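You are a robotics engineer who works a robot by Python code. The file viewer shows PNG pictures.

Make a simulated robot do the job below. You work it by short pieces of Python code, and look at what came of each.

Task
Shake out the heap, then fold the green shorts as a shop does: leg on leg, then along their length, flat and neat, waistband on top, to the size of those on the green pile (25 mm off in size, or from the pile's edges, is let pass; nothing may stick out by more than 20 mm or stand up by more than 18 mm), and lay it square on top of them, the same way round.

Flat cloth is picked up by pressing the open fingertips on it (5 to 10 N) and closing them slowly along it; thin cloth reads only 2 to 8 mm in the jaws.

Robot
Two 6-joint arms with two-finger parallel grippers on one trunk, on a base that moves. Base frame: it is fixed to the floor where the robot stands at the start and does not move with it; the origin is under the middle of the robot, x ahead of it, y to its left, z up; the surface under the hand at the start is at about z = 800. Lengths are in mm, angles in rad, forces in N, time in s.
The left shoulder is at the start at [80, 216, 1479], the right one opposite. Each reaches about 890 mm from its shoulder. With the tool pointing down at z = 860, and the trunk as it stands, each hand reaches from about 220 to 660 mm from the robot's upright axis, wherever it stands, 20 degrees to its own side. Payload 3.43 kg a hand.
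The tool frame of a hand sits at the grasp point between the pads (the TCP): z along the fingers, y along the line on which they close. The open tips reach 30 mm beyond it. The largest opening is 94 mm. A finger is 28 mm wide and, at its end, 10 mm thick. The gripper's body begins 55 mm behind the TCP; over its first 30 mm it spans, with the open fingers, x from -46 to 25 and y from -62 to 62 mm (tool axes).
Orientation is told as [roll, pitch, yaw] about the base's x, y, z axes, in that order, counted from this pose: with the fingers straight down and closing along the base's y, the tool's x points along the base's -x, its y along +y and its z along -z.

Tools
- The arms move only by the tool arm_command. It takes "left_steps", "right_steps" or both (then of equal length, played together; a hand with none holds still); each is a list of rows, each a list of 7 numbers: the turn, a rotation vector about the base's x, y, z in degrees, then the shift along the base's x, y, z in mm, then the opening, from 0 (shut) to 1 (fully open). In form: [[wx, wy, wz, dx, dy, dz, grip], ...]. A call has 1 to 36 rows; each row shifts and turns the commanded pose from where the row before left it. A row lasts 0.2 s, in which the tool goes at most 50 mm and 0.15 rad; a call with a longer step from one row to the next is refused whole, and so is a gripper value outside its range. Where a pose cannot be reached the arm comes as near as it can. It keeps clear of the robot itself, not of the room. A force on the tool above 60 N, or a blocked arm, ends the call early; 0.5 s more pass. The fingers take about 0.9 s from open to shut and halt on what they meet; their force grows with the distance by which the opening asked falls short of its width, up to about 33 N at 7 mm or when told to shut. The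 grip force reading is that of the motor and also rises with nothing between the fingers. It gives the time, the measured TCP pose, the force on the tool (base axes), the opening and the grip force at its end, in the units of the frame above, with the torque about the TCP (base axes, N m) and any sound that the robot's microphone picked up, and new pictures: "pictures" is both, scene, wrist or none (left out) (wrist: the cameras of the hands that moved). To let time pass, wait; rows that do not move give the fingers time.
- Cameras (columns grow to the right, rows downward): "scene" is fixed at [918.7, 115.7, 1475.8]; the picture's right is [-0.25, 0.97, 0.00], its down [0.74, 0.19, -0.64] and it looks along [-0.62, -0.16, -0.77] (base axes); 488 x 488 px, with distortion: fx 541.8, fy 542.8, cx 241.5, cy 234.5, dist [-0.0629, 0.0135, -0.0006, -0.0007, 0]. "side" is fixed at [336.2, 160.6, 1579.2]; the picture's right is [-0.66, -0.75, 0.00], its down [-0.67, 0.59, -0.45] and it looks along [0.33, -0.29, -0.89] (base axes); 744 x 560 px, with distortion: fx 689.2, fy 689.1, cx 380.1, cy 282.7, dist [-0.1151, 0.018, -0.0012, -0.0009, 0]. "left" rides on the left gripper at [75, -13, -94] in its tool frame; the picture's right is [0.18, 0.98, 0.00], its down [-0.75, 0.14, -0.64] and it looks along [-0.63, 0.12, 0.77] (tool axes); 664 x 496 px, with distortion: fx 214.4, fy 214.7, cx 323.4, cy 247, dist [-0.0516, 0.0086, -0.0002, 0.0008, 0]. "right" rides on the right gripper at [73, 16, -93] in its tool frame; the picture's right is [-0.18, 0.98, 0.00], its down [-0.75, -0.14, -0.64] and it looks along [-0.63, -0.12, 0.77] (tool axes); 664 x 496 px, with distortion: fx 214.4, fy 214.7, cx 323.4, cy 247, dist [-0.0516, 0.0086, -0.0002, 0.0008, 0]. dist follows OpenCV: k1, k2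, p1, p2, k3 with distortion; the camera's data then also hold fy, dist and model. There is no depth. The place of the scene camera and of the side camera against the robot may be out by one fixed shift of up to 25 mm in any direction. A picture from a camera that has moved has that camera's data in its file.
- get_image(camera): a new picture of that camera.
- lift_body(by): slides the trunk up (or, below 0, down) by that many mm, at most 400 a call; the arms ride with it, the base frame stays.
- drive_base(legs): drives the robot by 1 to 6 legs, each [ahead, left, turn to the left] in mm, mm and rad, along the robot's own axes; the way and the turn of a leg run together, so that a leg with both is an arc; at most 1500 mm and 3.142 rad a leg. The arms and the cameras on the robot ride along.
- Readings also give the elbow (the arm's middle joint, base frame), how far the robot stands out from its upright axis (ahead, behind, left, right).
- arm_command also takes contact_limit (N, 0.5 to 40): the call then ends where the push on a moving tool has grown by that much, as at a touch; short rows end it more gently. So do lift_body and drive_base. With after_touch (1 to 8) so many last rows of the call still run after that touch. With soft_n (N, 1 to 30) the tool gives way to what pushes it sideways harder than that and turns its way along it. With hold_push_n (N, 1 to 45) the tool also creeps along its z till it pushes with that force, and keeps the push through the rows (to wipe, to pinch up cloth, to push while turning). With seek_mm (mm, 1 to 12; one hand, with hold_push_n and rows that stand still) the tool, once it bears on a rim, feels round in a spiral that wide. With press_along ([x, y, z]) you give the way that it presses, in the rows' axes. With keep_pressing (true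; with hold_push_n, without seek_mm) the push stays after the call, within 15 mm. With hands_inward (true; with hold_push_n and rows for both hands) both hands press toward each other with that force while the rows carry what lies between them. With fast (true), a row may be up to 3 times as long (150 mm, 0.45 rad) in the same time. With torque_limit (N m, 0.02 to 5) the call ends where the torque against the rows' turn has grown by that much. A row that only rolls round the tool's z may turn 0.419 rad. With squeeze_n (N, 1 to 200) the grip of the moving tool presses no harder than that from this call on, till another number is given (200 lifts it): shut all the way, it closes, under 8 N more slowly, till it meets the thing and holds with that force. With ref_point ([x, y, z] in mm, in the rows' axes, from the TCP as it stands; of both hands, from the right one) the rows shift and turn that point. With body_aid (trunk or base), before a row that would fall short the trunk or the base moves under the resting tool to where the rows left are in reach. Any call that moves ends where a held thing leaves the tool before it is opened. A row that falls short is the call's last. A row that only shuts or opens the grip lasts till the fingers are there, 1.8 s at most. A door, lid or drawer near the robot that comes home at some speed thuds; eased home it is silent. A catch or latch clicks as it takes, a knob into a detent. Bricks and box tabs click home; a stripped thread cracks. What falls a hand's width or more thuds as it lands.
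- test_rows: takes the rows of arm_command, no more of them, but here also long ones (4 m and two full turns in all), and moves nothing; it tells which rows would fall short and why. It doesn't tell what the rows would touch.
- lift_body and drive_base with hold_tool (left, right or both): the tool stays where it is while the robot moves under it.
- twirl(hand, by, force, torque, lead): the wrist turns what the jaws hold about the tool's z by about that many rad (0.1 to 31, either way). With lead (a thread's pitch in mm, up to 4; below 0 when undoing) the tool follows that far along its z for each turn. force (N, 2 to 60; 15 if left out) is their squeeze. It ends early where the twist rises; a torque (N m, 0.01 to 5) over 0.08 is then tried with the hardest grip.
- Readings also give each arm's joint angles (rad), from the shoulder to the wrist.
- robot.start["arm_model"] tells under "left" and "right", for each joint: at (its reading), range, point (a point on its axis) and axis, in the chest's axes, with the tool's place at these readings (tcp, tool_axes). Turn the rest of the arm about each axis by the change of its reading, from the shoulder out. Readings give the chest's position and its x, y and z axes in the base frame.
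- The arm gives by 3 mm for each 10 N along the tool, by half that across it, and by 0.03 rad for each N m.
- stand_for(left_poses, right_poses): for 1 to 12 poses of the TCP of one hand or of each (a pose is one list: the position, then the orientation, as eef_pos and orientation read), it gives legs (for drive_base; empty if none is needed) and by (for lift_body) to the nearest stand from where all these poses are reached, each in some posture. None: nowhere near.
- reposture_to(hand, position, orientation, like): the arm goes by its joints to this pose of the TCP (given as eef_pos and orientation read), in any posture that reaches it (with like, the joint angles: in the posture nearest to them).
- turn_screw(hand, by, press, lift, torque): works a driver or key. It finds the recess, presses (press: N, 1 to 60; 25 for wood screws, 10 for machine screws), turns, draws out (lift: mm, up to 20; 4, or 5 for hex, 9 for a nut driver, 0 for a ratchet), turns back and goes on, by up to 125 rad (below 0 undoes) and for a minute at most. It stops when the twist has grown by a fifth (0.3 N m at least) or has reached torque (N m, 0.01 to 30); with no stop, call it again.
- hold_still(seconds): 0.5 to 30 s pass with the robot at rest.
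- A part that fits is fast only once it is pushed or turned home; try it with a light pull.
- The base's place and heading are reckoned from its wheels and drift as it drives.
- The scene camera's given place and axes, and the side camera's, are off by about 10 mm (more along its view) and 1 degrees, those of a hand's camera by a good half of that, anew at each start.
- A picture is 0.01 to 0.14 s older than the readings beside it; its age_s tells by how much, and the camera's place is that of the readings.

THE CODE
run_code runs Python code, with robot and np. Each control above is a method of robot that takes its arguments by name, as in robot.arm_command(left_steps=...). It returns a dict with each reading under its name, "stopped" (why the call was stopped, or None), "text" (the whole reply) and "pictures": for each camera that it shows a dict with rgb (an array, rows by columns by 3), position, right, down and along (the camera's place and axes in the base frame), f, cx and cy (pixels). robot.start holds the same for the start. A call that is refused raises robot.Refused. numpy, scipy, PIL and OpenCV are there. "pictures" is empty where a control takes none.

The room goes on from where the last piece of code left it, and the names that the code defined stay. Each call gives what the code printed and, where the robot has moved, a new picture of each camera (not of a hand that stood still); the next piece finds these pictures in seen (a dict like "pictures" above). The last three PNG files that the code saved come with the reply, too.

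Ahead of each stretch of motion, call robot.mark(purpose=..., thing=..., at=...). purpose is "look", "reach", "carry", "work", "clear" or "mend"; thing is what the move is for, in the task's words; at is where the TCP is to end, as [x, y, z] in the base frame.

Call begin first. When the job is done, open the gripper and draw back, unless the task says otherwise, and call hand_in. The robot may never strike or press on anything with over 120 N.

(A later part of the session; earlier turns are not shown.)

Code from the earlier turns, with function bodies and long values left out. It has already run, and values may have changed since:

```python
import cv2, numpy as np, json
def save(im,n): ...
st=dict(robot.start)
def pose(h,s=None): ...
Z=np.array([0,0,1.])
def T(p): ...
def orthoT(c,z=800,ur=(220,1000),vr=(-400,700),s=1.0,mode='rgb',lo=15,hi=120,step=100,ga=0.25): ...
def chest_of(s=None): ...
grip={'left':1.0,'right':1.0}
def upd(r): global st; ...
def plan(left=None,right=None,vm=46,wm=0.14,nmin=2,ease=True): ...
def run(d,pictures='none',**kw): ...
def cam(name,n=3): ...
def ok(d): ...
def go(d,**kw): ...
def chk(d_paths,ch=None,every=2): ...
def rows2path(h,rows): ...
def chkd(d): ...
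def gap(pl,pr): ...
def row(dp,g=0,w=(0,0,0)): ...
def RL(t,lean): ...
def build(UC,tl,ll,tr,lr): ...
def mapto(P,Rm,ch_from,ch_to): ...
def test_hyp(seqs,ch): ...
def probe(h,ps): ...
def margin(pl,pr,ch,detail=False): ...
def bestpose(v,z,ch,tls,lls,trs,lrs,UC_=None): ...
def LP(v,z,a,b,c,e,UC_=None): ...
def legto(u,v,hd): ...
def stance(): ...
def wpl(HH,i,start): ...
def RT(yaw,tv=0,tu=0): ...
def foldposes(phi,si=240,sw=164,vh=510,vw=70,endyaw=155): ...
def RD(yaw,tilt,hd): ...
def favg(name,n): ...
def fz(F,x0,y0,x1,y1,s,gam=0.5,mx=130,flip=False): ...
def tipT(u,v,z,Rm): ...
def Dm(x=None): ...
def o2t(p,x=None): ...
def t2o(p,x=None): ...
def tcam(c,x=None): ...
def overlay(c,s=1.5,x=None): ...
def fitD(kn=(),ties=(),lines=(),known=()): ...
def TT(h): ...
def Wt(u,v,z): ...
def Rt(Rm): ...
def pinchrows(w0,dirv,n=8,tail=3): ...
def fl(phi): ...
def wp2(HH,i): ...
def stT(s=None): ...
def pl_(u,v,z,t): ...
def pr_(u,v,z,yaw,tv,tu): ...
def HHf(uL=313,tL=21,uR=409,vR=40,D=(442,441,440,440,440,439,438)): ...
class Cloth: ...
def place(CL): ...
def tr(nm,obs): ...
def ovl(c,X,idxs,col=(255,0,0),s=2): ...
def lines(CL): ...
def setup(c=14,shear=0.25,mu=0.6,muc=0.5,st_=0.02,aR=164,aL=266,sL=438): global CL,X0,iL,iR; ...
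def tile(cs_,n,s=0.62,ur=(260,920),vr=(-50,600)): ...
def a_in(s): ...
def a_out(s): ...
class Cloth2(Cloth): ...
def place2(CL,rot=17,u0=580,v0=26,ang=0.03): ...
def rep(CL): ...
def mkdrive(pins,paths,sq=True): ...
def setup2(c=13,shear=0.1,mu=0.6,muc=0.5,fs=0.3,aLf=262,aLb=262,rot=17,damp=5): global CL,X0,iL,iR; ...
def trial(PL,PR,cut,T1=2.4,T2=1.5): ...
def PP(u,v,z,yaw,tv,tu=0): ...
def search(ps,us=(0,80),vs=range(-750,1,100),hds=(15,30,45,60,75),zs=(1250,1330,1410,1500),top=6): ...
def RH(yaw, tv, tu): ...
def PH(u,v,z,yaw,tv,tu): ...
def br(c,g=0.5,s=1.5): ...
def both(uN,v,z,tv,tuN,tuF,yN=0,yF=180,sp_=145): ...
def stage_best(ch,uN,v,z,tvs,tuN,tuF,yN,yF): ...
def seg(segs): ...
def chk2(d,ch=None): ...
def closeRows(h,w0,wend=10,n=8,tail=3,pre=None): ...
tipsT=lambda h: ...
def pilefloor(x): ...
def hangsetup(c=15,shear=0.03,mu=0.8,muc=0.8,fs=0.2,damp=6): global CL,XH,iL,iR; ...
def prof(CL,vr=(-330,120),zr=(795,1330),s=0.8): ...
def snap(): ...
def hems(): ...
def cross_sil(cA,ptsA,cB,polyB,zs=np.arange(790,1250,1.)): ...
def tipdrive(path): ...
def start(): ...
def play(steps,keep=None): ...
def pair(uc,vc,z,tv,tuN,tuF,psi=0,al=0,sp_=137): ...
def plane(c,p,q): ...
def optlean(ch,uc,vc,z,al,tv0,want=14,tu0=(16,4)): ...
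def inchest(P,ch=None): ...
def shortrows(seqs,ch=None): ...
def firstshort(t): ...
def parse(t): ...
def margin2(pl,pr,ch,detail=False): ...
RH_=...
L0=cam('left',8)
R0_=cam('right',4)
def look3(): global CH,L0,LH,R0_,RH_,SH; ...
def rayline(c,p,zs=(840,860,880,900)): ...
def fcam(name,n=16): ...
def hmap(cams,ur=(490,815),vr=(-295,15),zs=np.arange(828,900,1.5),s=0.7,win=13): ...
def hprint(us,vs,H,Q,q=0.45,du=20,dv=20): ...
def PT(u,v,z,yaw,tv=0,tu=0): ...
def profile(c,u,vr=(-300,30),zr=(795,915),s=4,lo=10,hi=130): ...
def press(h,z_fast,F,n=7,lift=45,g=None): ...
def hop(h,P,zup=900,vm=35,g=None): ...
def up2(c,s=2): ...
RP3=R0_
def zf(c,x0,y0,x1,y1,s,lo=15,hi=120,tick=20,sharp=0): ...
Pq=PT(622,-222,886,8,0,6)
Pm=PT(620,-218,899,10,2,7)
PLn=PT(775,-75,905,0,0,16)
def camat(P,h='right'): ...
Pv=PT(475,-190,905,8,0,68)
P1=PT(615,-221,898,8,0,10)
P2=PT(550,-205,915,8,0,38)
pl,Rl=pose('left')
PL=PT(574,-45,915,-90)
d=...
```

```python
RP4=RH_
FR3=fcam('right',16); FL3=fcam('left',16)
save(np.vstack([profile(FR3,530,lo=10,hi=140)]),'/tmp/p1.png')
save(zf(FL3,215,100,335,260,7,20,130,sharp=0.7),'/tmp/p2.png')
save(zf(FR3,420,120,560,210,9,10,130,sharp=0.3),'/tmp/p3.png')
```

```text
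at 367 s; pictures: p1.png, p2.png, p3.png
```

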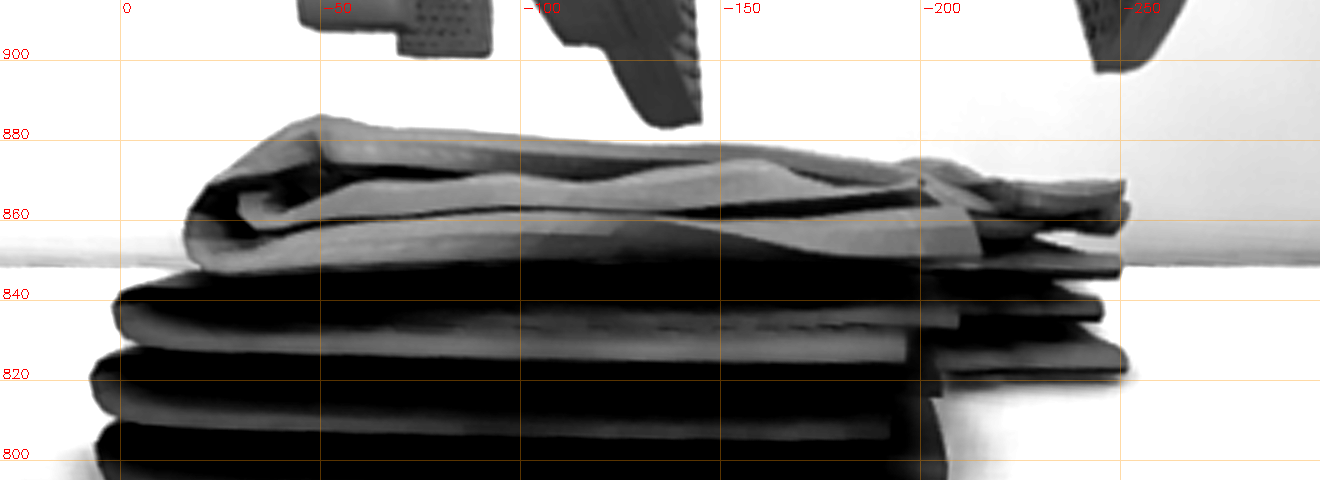

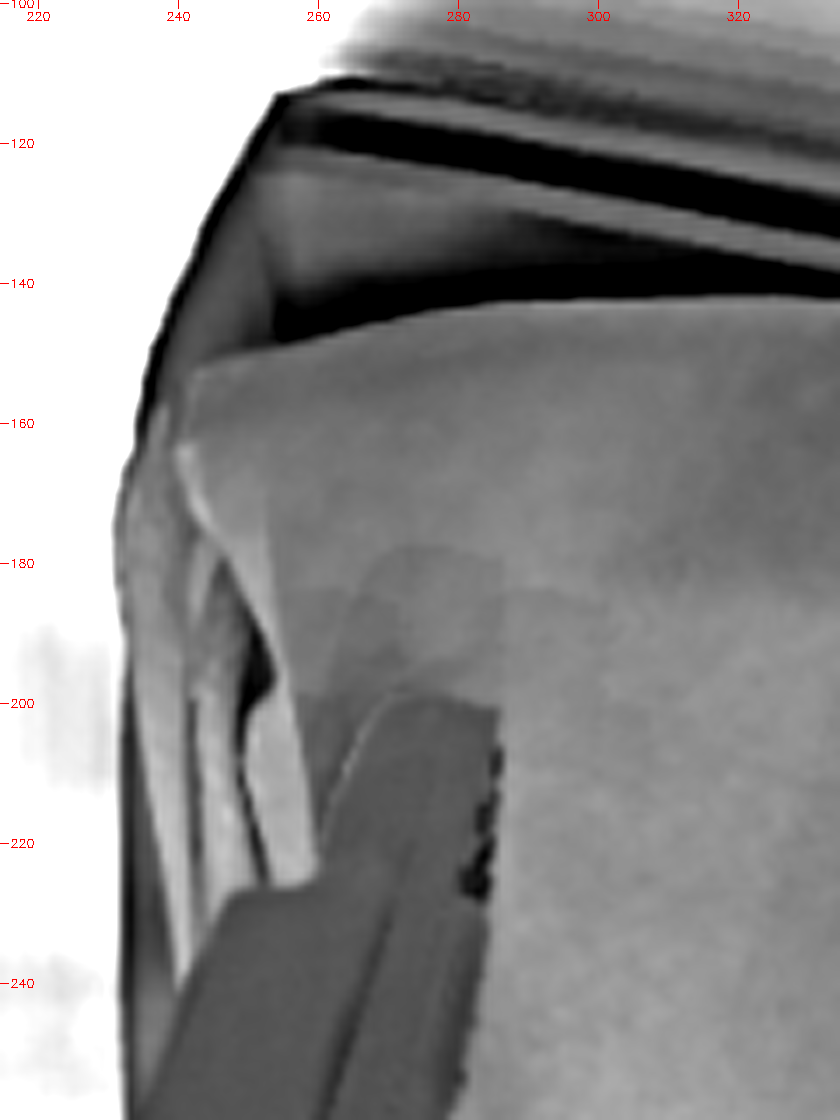

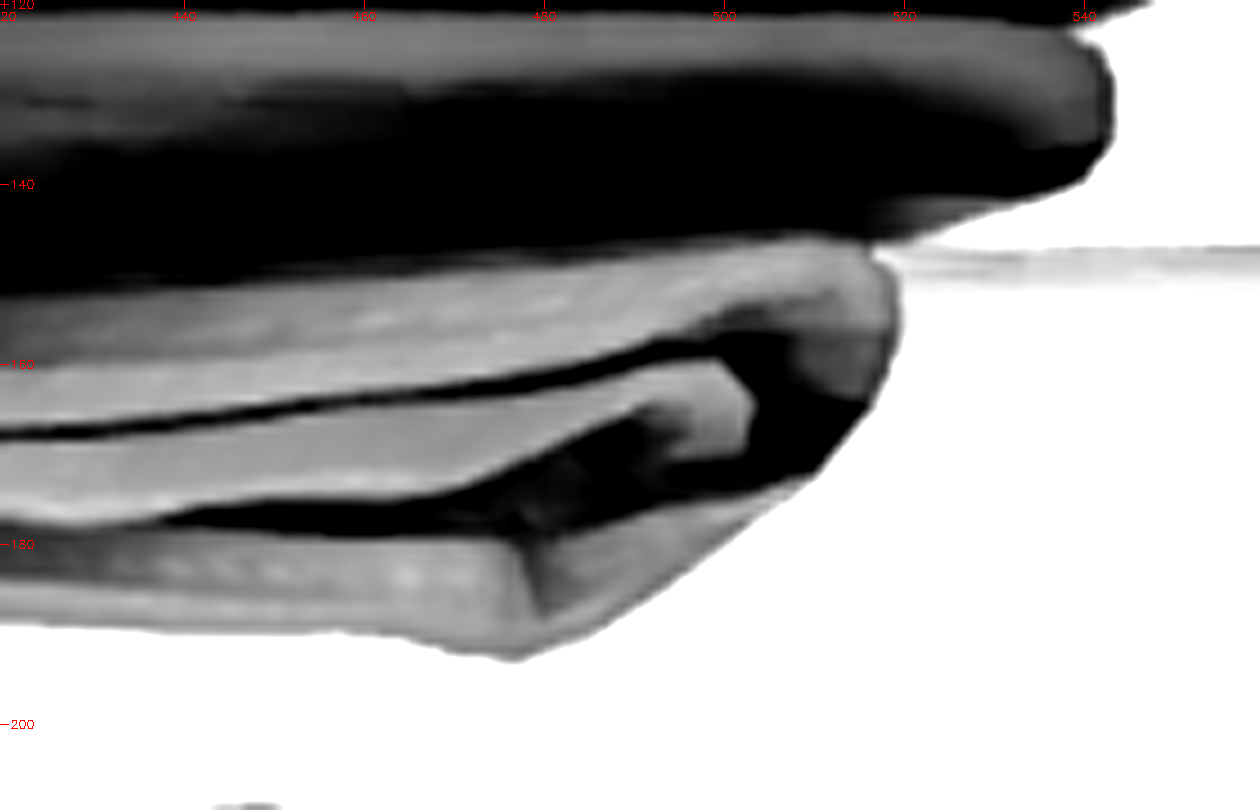

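```python
tr('peak',[(FR3,477,192.5),(FL3,255,198)])
tr('corner',[(FR3,510,172),(FL3,240,164)])
tr('nose',[(FR3,519.5,155),(FL3,240,154)])
print(rayline(FL3,(231,176),(845,850,855,860)))
print(rayline(FL3,(232,215),(805,815,825,830)))
```

```text
peak [532. -47. 886.] [1.5 1.5]
corner [517. -31. 869.] [1. 1.]
nose [513. -29. 856.] [1.1 1.1]
[[501, -51], [502, -49], [504, -47], [506, -44]]
[[483, -117], [486, -111], [490, -104], [492, -100]]
at 367 s; pictures: none, as the robot has not moved
```

```python
Pq=PT(556,-43,890,-90)
robot.mark(purpose='work',thing='green shorts (press the peak at the fold flat)',at=[float(x) for x in PT(556,-43,856,-90)[0]])
P2=PT(556,-43,870,-90)
d=plan(left=[(0.6,Pq[0]+Z*3,Pq[1],None),(1,P2[0]+Z*3,P2[1],None)],vm=18)
if ok(d):
    run(d)
    r=upd(robot.arm_command(left_steps=[row(0*Z,grip['left'])]*12,hold_push_n=22)); print(tipsT('left'),st['left_force'])
Ra=tcam(cam('right',5)); La=cam('left',5)
save(np.vstack([profile(RP4,530,lo=10,hi=140),profile(Ra,530,lo=10,hi=140)]),'/tmp/p1.png')
```

```text
3 rows: every row is in reach
left W [ 516.8 -222.9  902.6] T [562.3 -23.9 902.6] o [-0.01 -0.   -1.91] F [0.1, 1.0, 0.6] w 35.6 gf 0.2 q [-0.12  0.16  0.    1.63  0.   -1.79 -1.05]
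right W [ 365.1 -325.9  907.9] T [ 457.3 -174.2  907.9] o [-0.33 -1.16  0.  ] F [4.5, -2.0, 1.6] w 69.1 gf 0.0 q [-0.61 -0.32  0.    1.74 -0.73 -0.31  0.65]
base [44.9, -17.1, -0.734] chest [44.5, -17.2, 1426.2] t 368.3
[556.2 -43.1 855.4] [-0.4, 3.1, 19.4]
at 377 s; pictures: scene, left, side, p1.png
```

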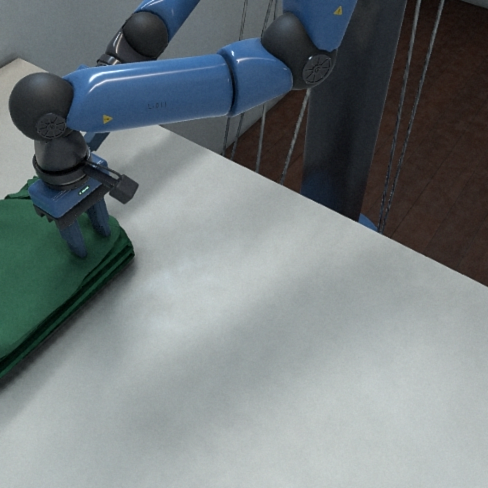

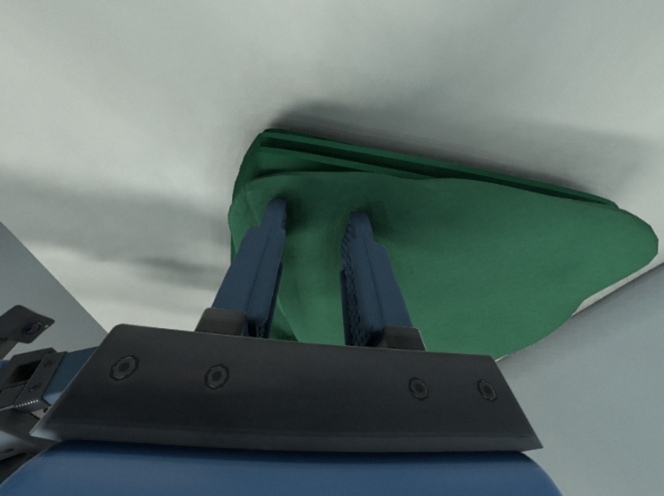

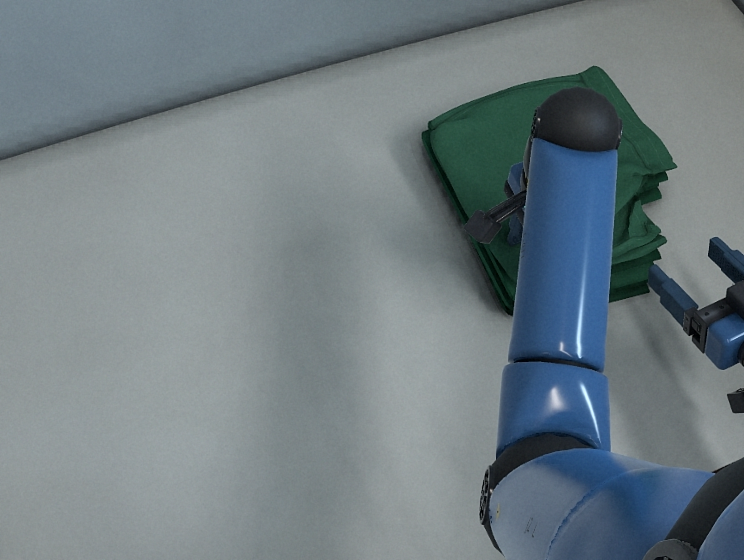

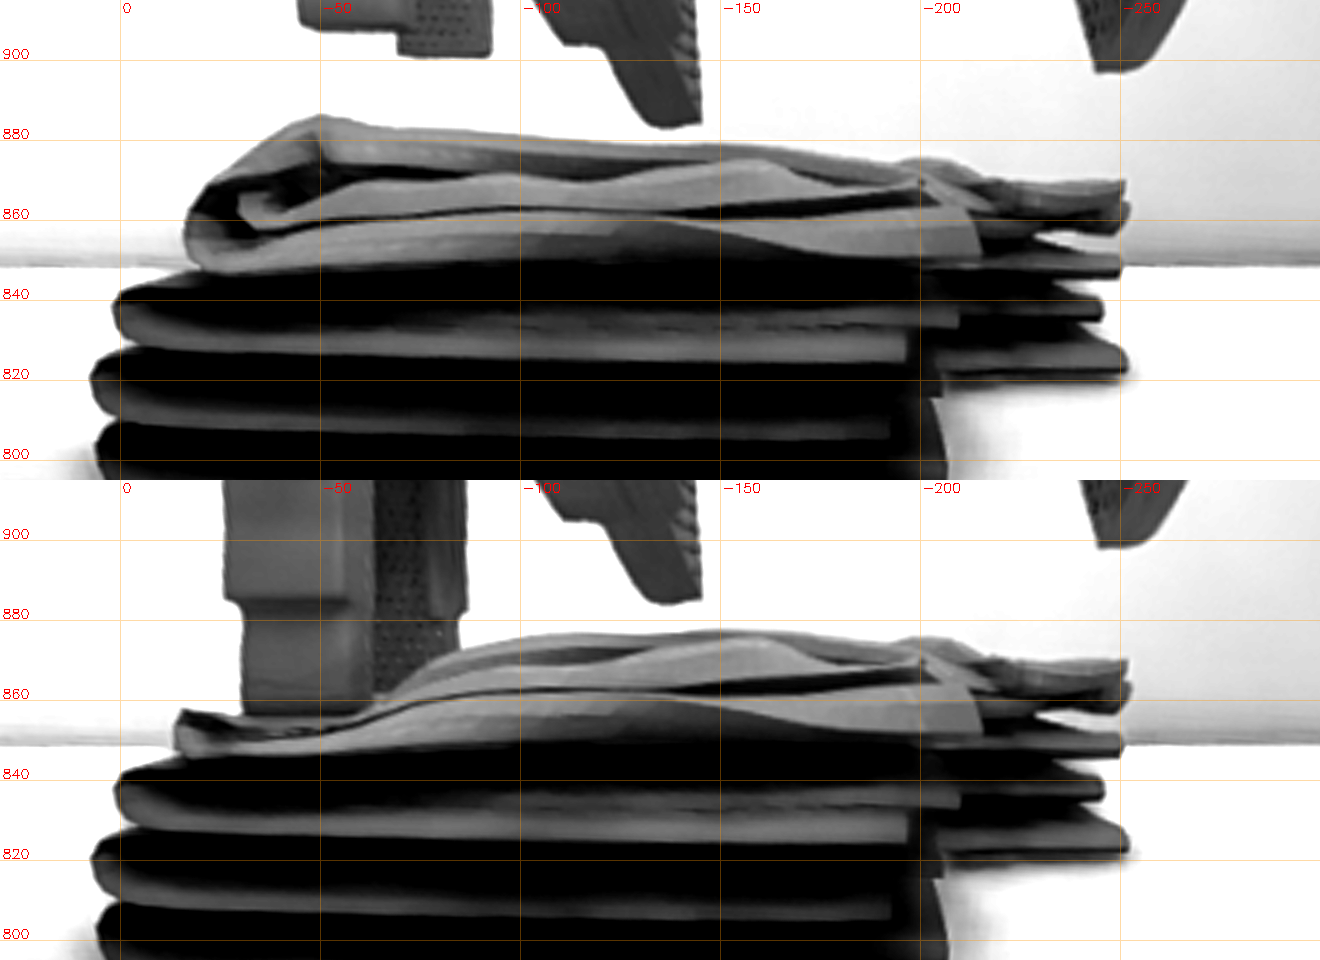

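```python
Pq=PT(581,-118,905,-90)
print(margin2(Pq,pose('right'),chest_of(),True),margin2(PT(581,-118,855,-90),pose('right'),chest_of(),True))
robot.mark(purpose='work',thing='green shorts (press the hip edge flat)',at=[float(x) for x in Pq[0]])
hop('left',Pq,zup=908)
look3(); RP5=RH_
save(np.vstack([profile(RP4,530,lo=10,hi=140),profile(RH_,530,lo=10,hi=140)]),'/tmp/p1.png')
save(up2(L0),'/tmp/p2.png')
```

```text
(30, {'leftj5': 34, 'rightsing': 43, 'rightcol0': 30}) (30, {'rightsing': 43, 'rightcol0': 30})
4 rows: every row is in reach
left W [ 514.6 -302.1  925.7] T [588.5 -98.6 925.7] o [-0.    0.01 -1.92] F [-0.1, 2.9, -0.6] w 35.6 gf 0.0 q [-0.24  0.34  0.    1.45 -0.   -1.8  -0.94]
right W [ 365.3 -326.   907.5] T [ 457.6 -174.2  907.5] o [-0.33 -1.16  0.  ] F [4.2, 0.7, 2.1] w 69.1 gf 0.0 q [-0.61 -0.32  0.    1.74 -0.73 -0.32  0.65]
base [44.9, -17.2, -0.734] chest [44.8, -18.3, 1426.2] t 380.3
[ 580.5 -118.1  895.7] [ 475.8 -191.2  896.2]
at 380 s; pictures: scene, left, side, p1.png, p2.png
```

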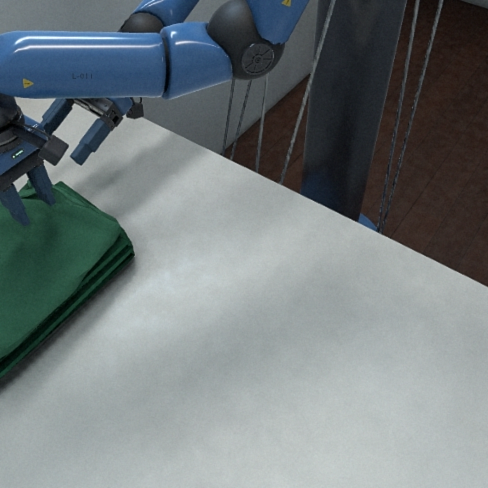

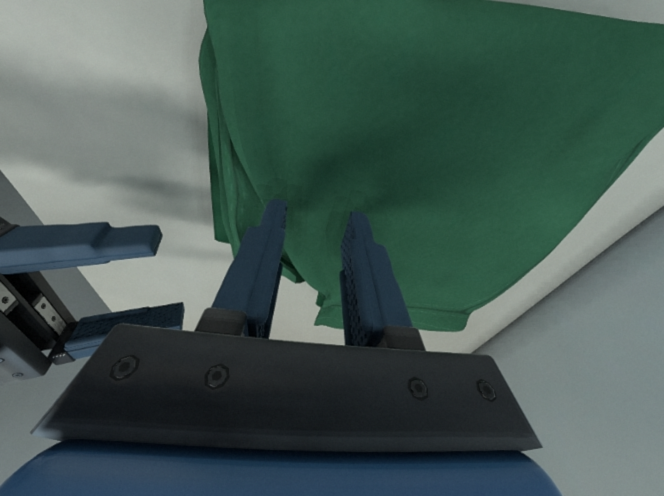

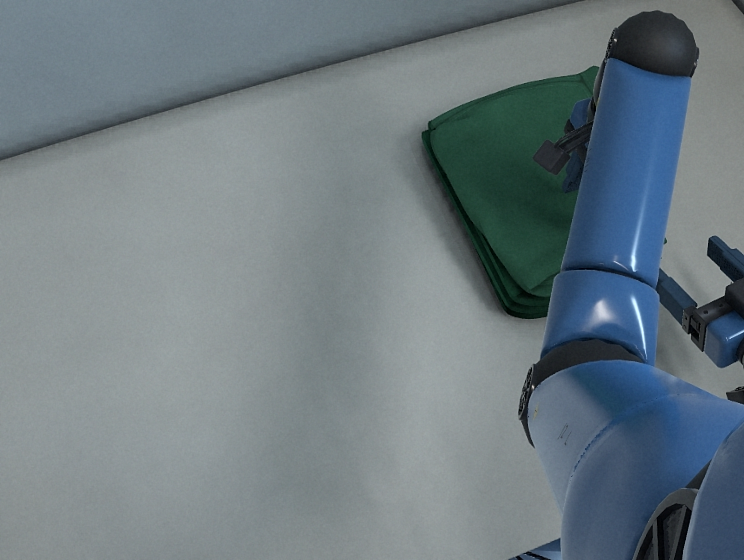

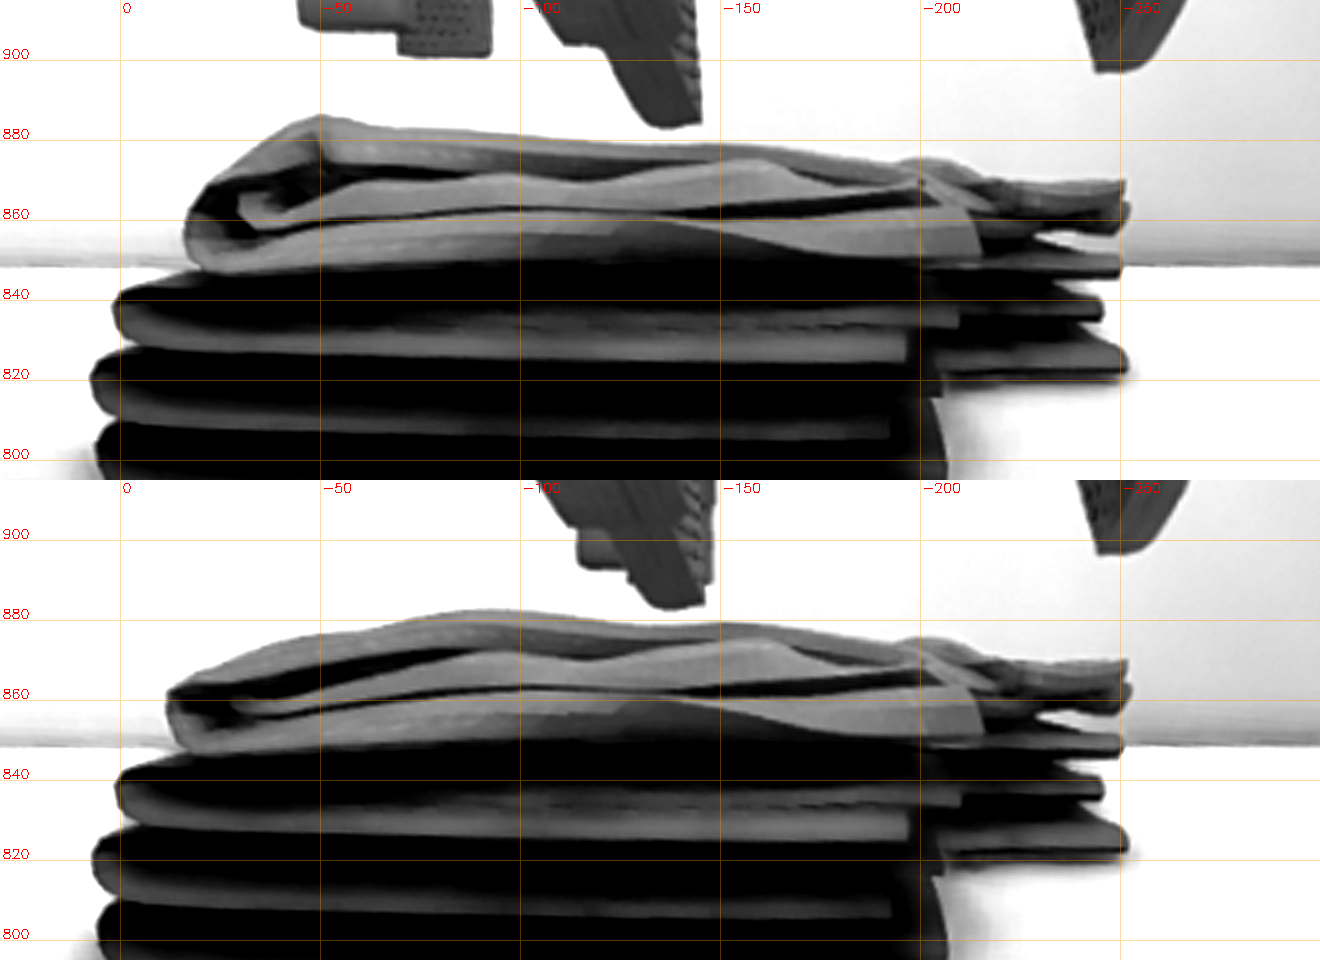

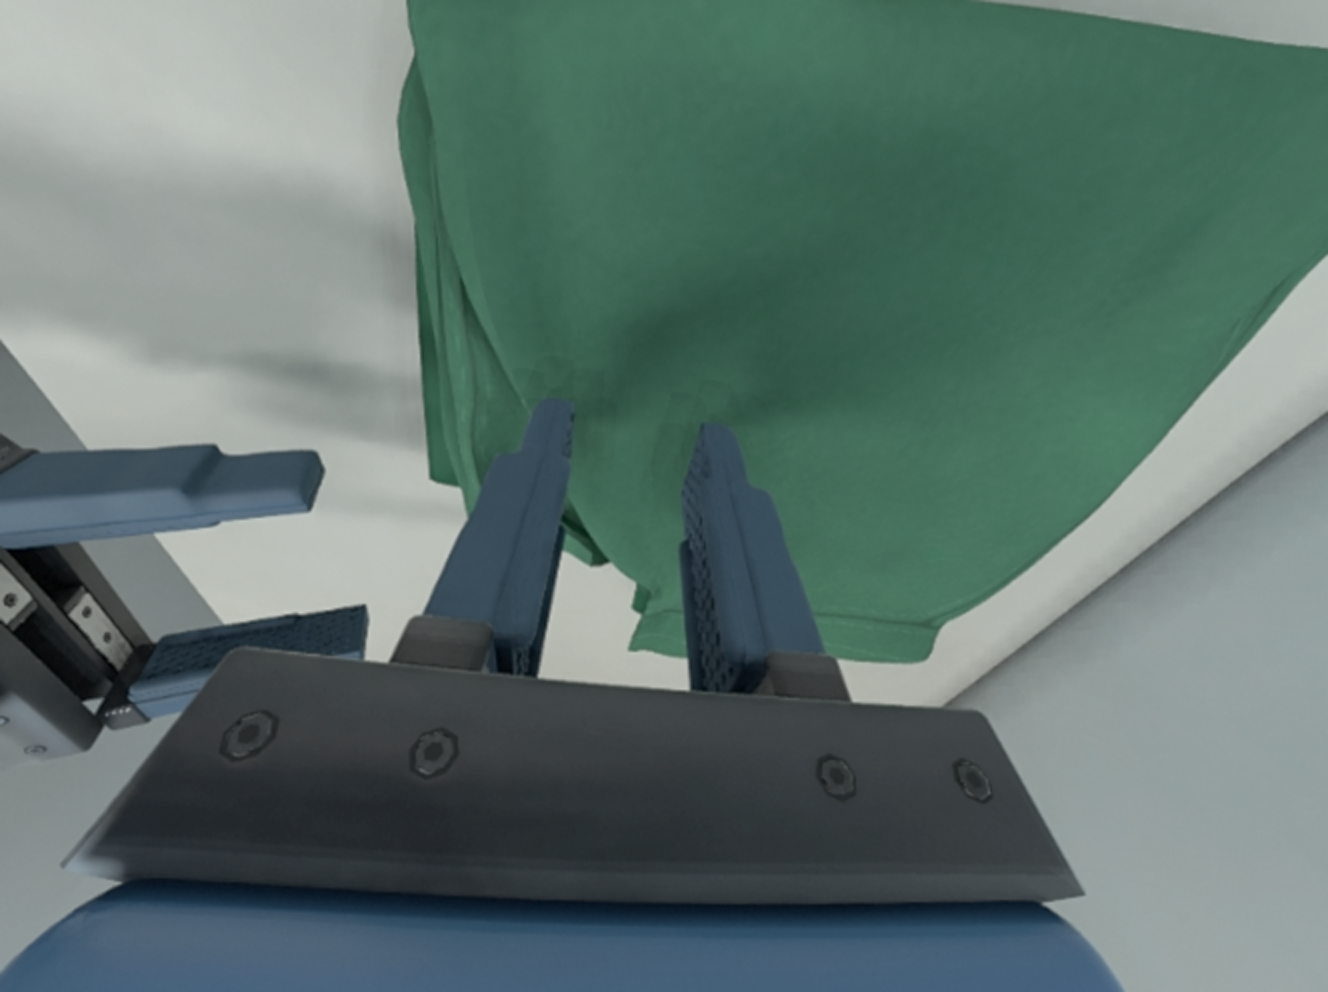

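```python
Pq=PT(565,-90,890,-90); P2=PT(565,-90,870,-90)
print(margin2(PT(565,-90,855,-90),pose('right'),chest_of(),True))
robot.mark(purpose='work',thing='green shorts (press the stacked side seams flat)',at=[float(x) for x in PT(565,-90,856,-90)[0]])
d=plan(left=[(0.6,Pq[0]+Z*2,Pq[1],None),(1,P2[0],P2[1],None)],vm=18)
if ok(d):
    run(d)
    r=upd(robot.arm_command(left_steps=[row(0*Z,grip['left'])]*10,hold_push_n=22)); print(tipsT('left'),st['left_force'])
    Ra=tcam(cam('right',5)); La=cam('left',5)
    hop('left',PT(583,-138,912,-90),zup=910)
look3(); RP6=RH_
save(np.vstack([profile(r_,530,lo=10,hi=140,zr=(825,905)) for r_ in (RP5,Ra,RP6)]),'/tmp/p1.png')
```

```text
(29, {'leftj5': 55, 'rightsing': 43, 'rightcol0': 29})
4 rows: every row is in reach
left W [ 510.  -269.9  900.1] T [572.7 -70.2 900.1] o [-0.    0.   -1.92] F [-0.3, 1.5, 0.8] w 35.6 gf 0.1 q [-0.21  0.25  0.    1.5  -0.   -1.76 -0.97]
right W [ 365.1 -325.2  907.8] T [ 457.1 -173.6  907.8] o [-0.33 -1.16  0.  ] F [4.5, -2.0, 1.9] w 69.1 gf 0.1 q [-0.61 -0.32  0.    1.74 -0.73 -0.32  0.65]
base [44.9, -17.1, -0.734] chest [44.5, -16.9, 1426.2] t 381.7
[565.8 -89.7 855.9] [-0.9, 4.0, 20.9]
4 rows: every row is in reach
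left W [ 509.6 -321.   932.8] T [ 590.6 -118.1  932.8] o [-0.01  0.   -1.92] F [-0.8, 1.7, -0.6] w 35.6 gf 0.1 q [-0.27  0.38  0.    1.41  0.   -1.8  -0.91]
right W [ 365.3 -325.6  907.7] T [ 457.4 -173.9  907.7] o [-0.33 -1.16  0.  ] F [4.3, -0.1, 2.2] w 69.1 gf 0.0 q [-0.61 -0.32  0.    1.74 -0.73 -0.32  0.65]
base [44.9, -17.2, -0.734] chest [44.8, -17.6, 1426.2] t 392.1
[ 582.  -137.8  902.8] [ 475.7 -190.8  896.4]
at 392 s; pictures: scene, left, side, p1.png
```

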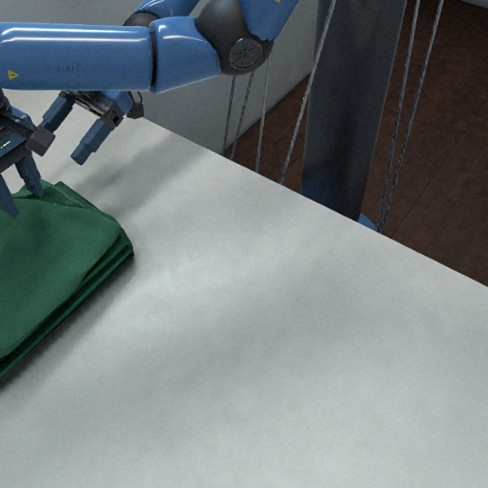

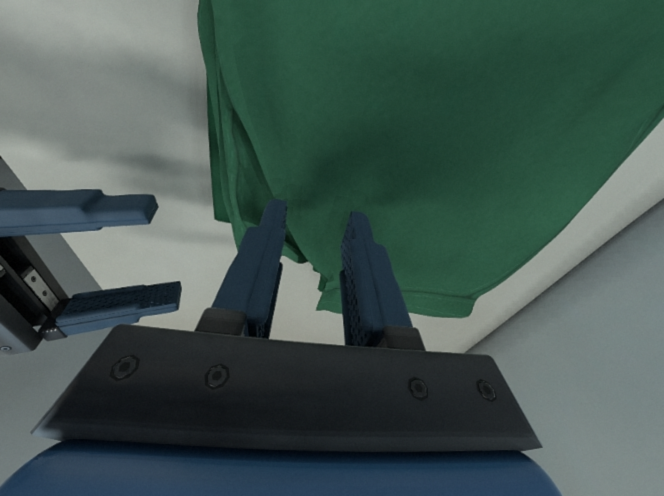

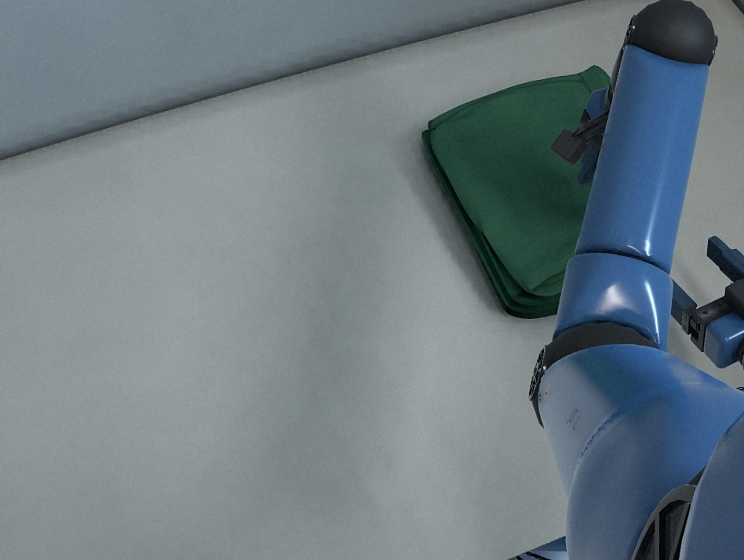

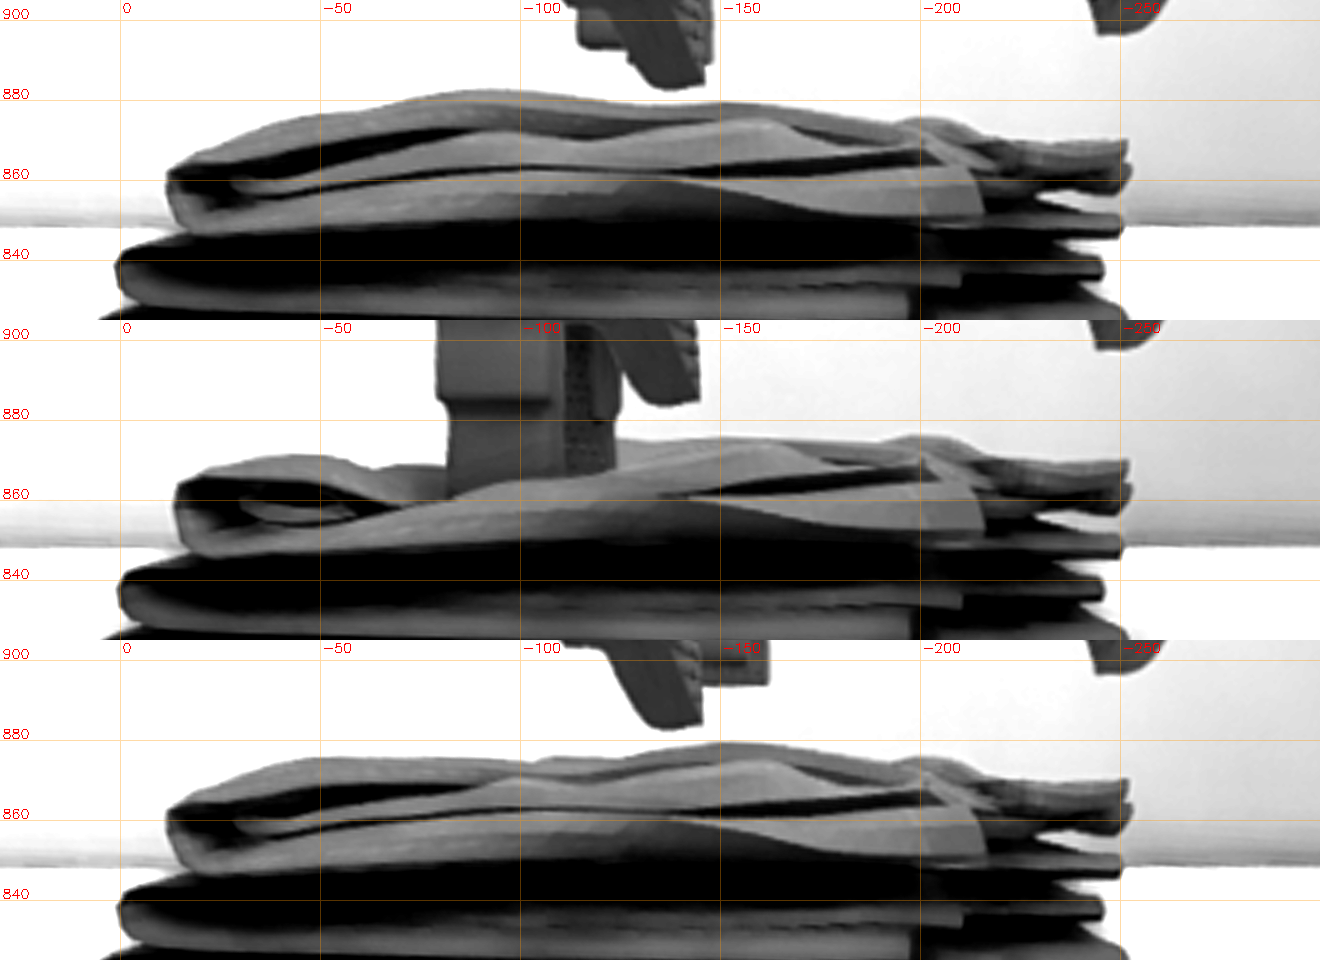

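```python
Pq=PT(587,-145,890,-90); P2=PT(587,-145,870,-90)
print(margin2(PT(587,-145,855,-90),pose('right'),chest_of(),True))
robot.mark(purpose='work',thing='green shorts (press the hip edge flat)',at=[float(x) for x in PT(587,-145,856,-90)[0]])
d=plan(left=[(0.45,Pq[0]+Z*2,Pq[1],None),(1,P2[0],P2[1],None)],vm=18)
if ok(d):
    run(d)
    r=upd(robot.arm_command(left_steps=[row(0*Z,grip['left'])]*10,hold_push_n=22)); print(tipsT('left'),st['left_force'])
    Ra=tcam(cam('right',5)); La=cam('left',5)
    Pf=PT(760,-70,925,0,0,14); Pm=PT(670,-110,935,-50,0,5); pl,Rl=pose('left')
    robot.mark(purpose='reach',thing='green shorts (far rim)',at=[float(x) for x in Pf[0]])
    go(plan(left=[(0.2,pl+Z*52,Rl,None),(0.58,Pm[0],Pm[1],0.45),(1,Pf[0],Pf[1],0.5)],vm=40))
look3(); RP7=RH_
save(np.vstack([profile(r_,530,lo=10,hi=140,zr=(825,905)) for r_ in (RP6,Ra,RP7)]),'/tmp/p1.png')
save(up2(L0),'/tmp/p2.png')
```

```text
(29, {'rightsing': 43, 'rightcol0': 29})
3 rows: every row is in reach
left W [ 511.9 -328.6  899.5] T [ 595.4 -124.4  899.5] o [ 0.    0.   -1.91] F [0.2, 0.6, 1.3] w 35.6 gf 0.1 q [-0.27  0.4   0.    1.28 -0.   -1.68 -0.9 ]
right W [ 365.2 -325.6  907.5] T [ 457.3 -173.9  907.5] o [-0.33 -1.16  0.  ] F [4.1, 0.1, 3.4] w 69.1 gf 0.1 q [-0.61 -0.32  0.    1.74 -0.73 -0.32  0.65]
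base [44.9, -17.1, -0.734] chest [44.7, -17.5, 1426.2] t 393.9
[ 587.5 -145.2  855.6] [-0.9, 4.8, 22.9]
20 rows: every row is in reach
left W [ 693.3 -313.   944.1] T [759.3 -45.1 944.1] o [-0.01 -0.24 -0.35] F [-1.3, 0.1, -0.8] w 46.8 gf 0.0 q [-0.03  0.59  0.    1.08 -0.09 -1.45  0.42]
right W [ 365.  -325.5  907.5] T [ 457.1 -173.9  907.5] o [-0.33 -1.16  0.  ] F [5.1, 0.7, 2.7] w 69.1 gf 0.1 q [-0.61 -0.32  0.    1.74 -0.73 -0.32  0.65]
base [44.9, -17.1, -0.734] chest [44.6, -17.4, 1426.2] t 400.9
[759.9 -69.  915. ] [ 475.3 -190.8  896.2]
at 401 s; pictures: scene, left, side, p1.png, p2.png
```

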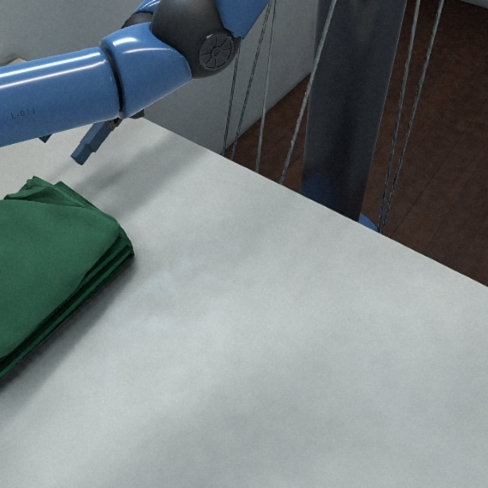

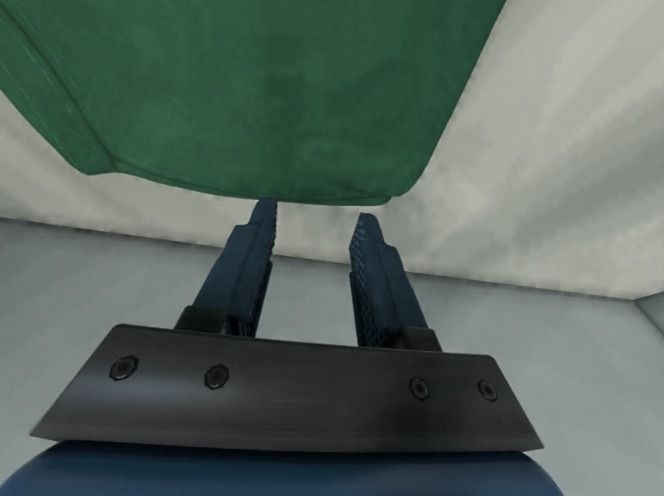

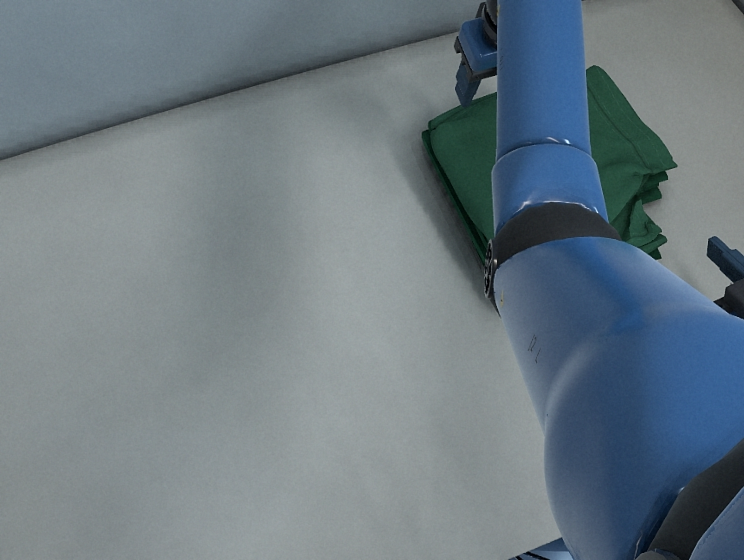

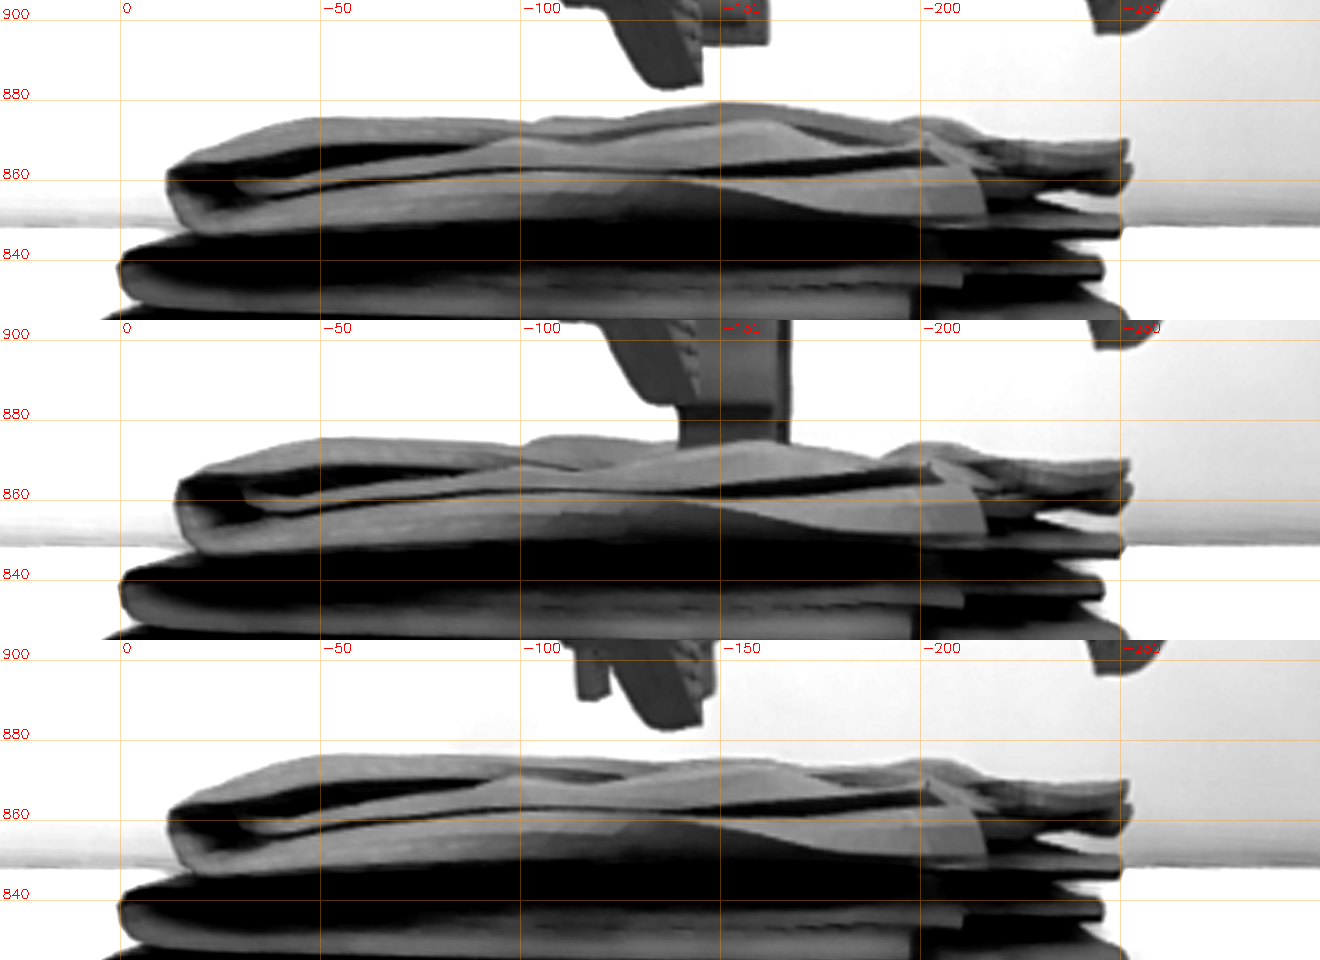

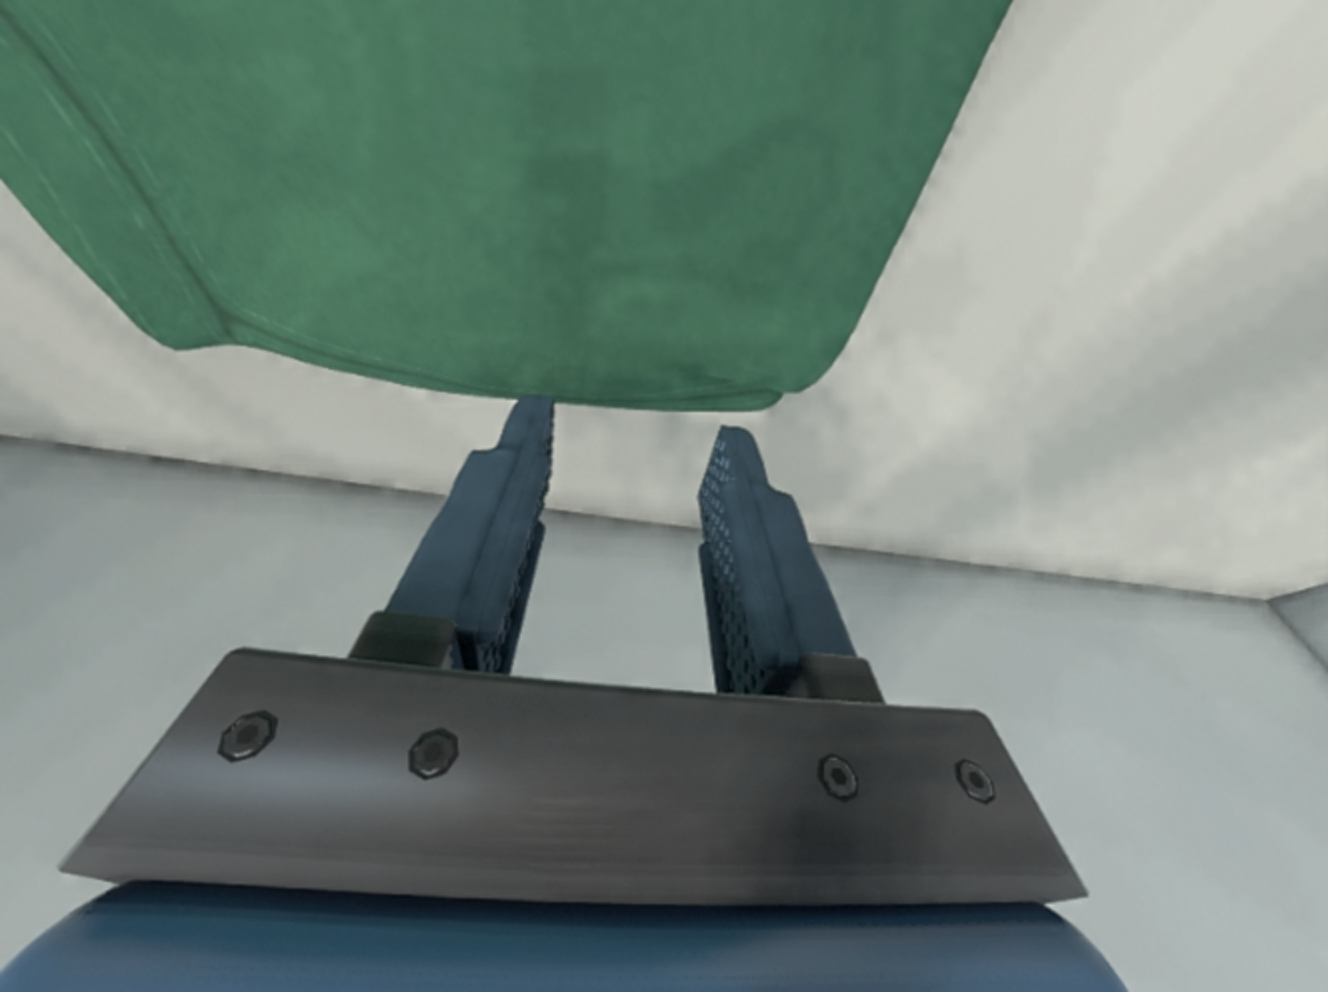

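```python
FL4=fcam('left',12); FR4=fcam('right',12)
for p in [(385,203),(370,205),(330,205),(290,202),(240,197),(180,187),(115,172),(88,174),(400,195),(415,183)]: print(p,rayline(FL4,p,(860,870,880)))
save(orthoT(FL4,875,ur=(690,810),vr=(-290,20),s=4,mode='enh',step=50,lo=40,hi=130),'/tmp/p1.png')
save(profile(FR4,780,vr=(-330,60),zr=(840,920),s=4,lo=10,hi=140),'/tmp/p2.png')
```

```text
(385, 203) [[780, -9], [772, -14], [764, -19]]
(370, 205) [[785, -21], [776, -25], [768, -29]]
(330, 205) [[792, -55], [783, -57], [774, -58]]
(290, 202) [[796, -90], [787, -89], [777, -88]]
(240, 197) [[799, -134], [789, -130], [780, -126]]
(180, 187) [[797, -185], [788, -178], [778, -170]]
(115, 172) [[791, -237], [782, -225], [773, -214]]
(88, 174) [[797, -263], [788, -250], [778, -237]]
(400, 195) [[769, -1], [762, -6], [754, -11]]
(415, 183) [[756, 5], [749, 0], [743, -6]]
at 401 s; pictures: p1.png, p2.png
```

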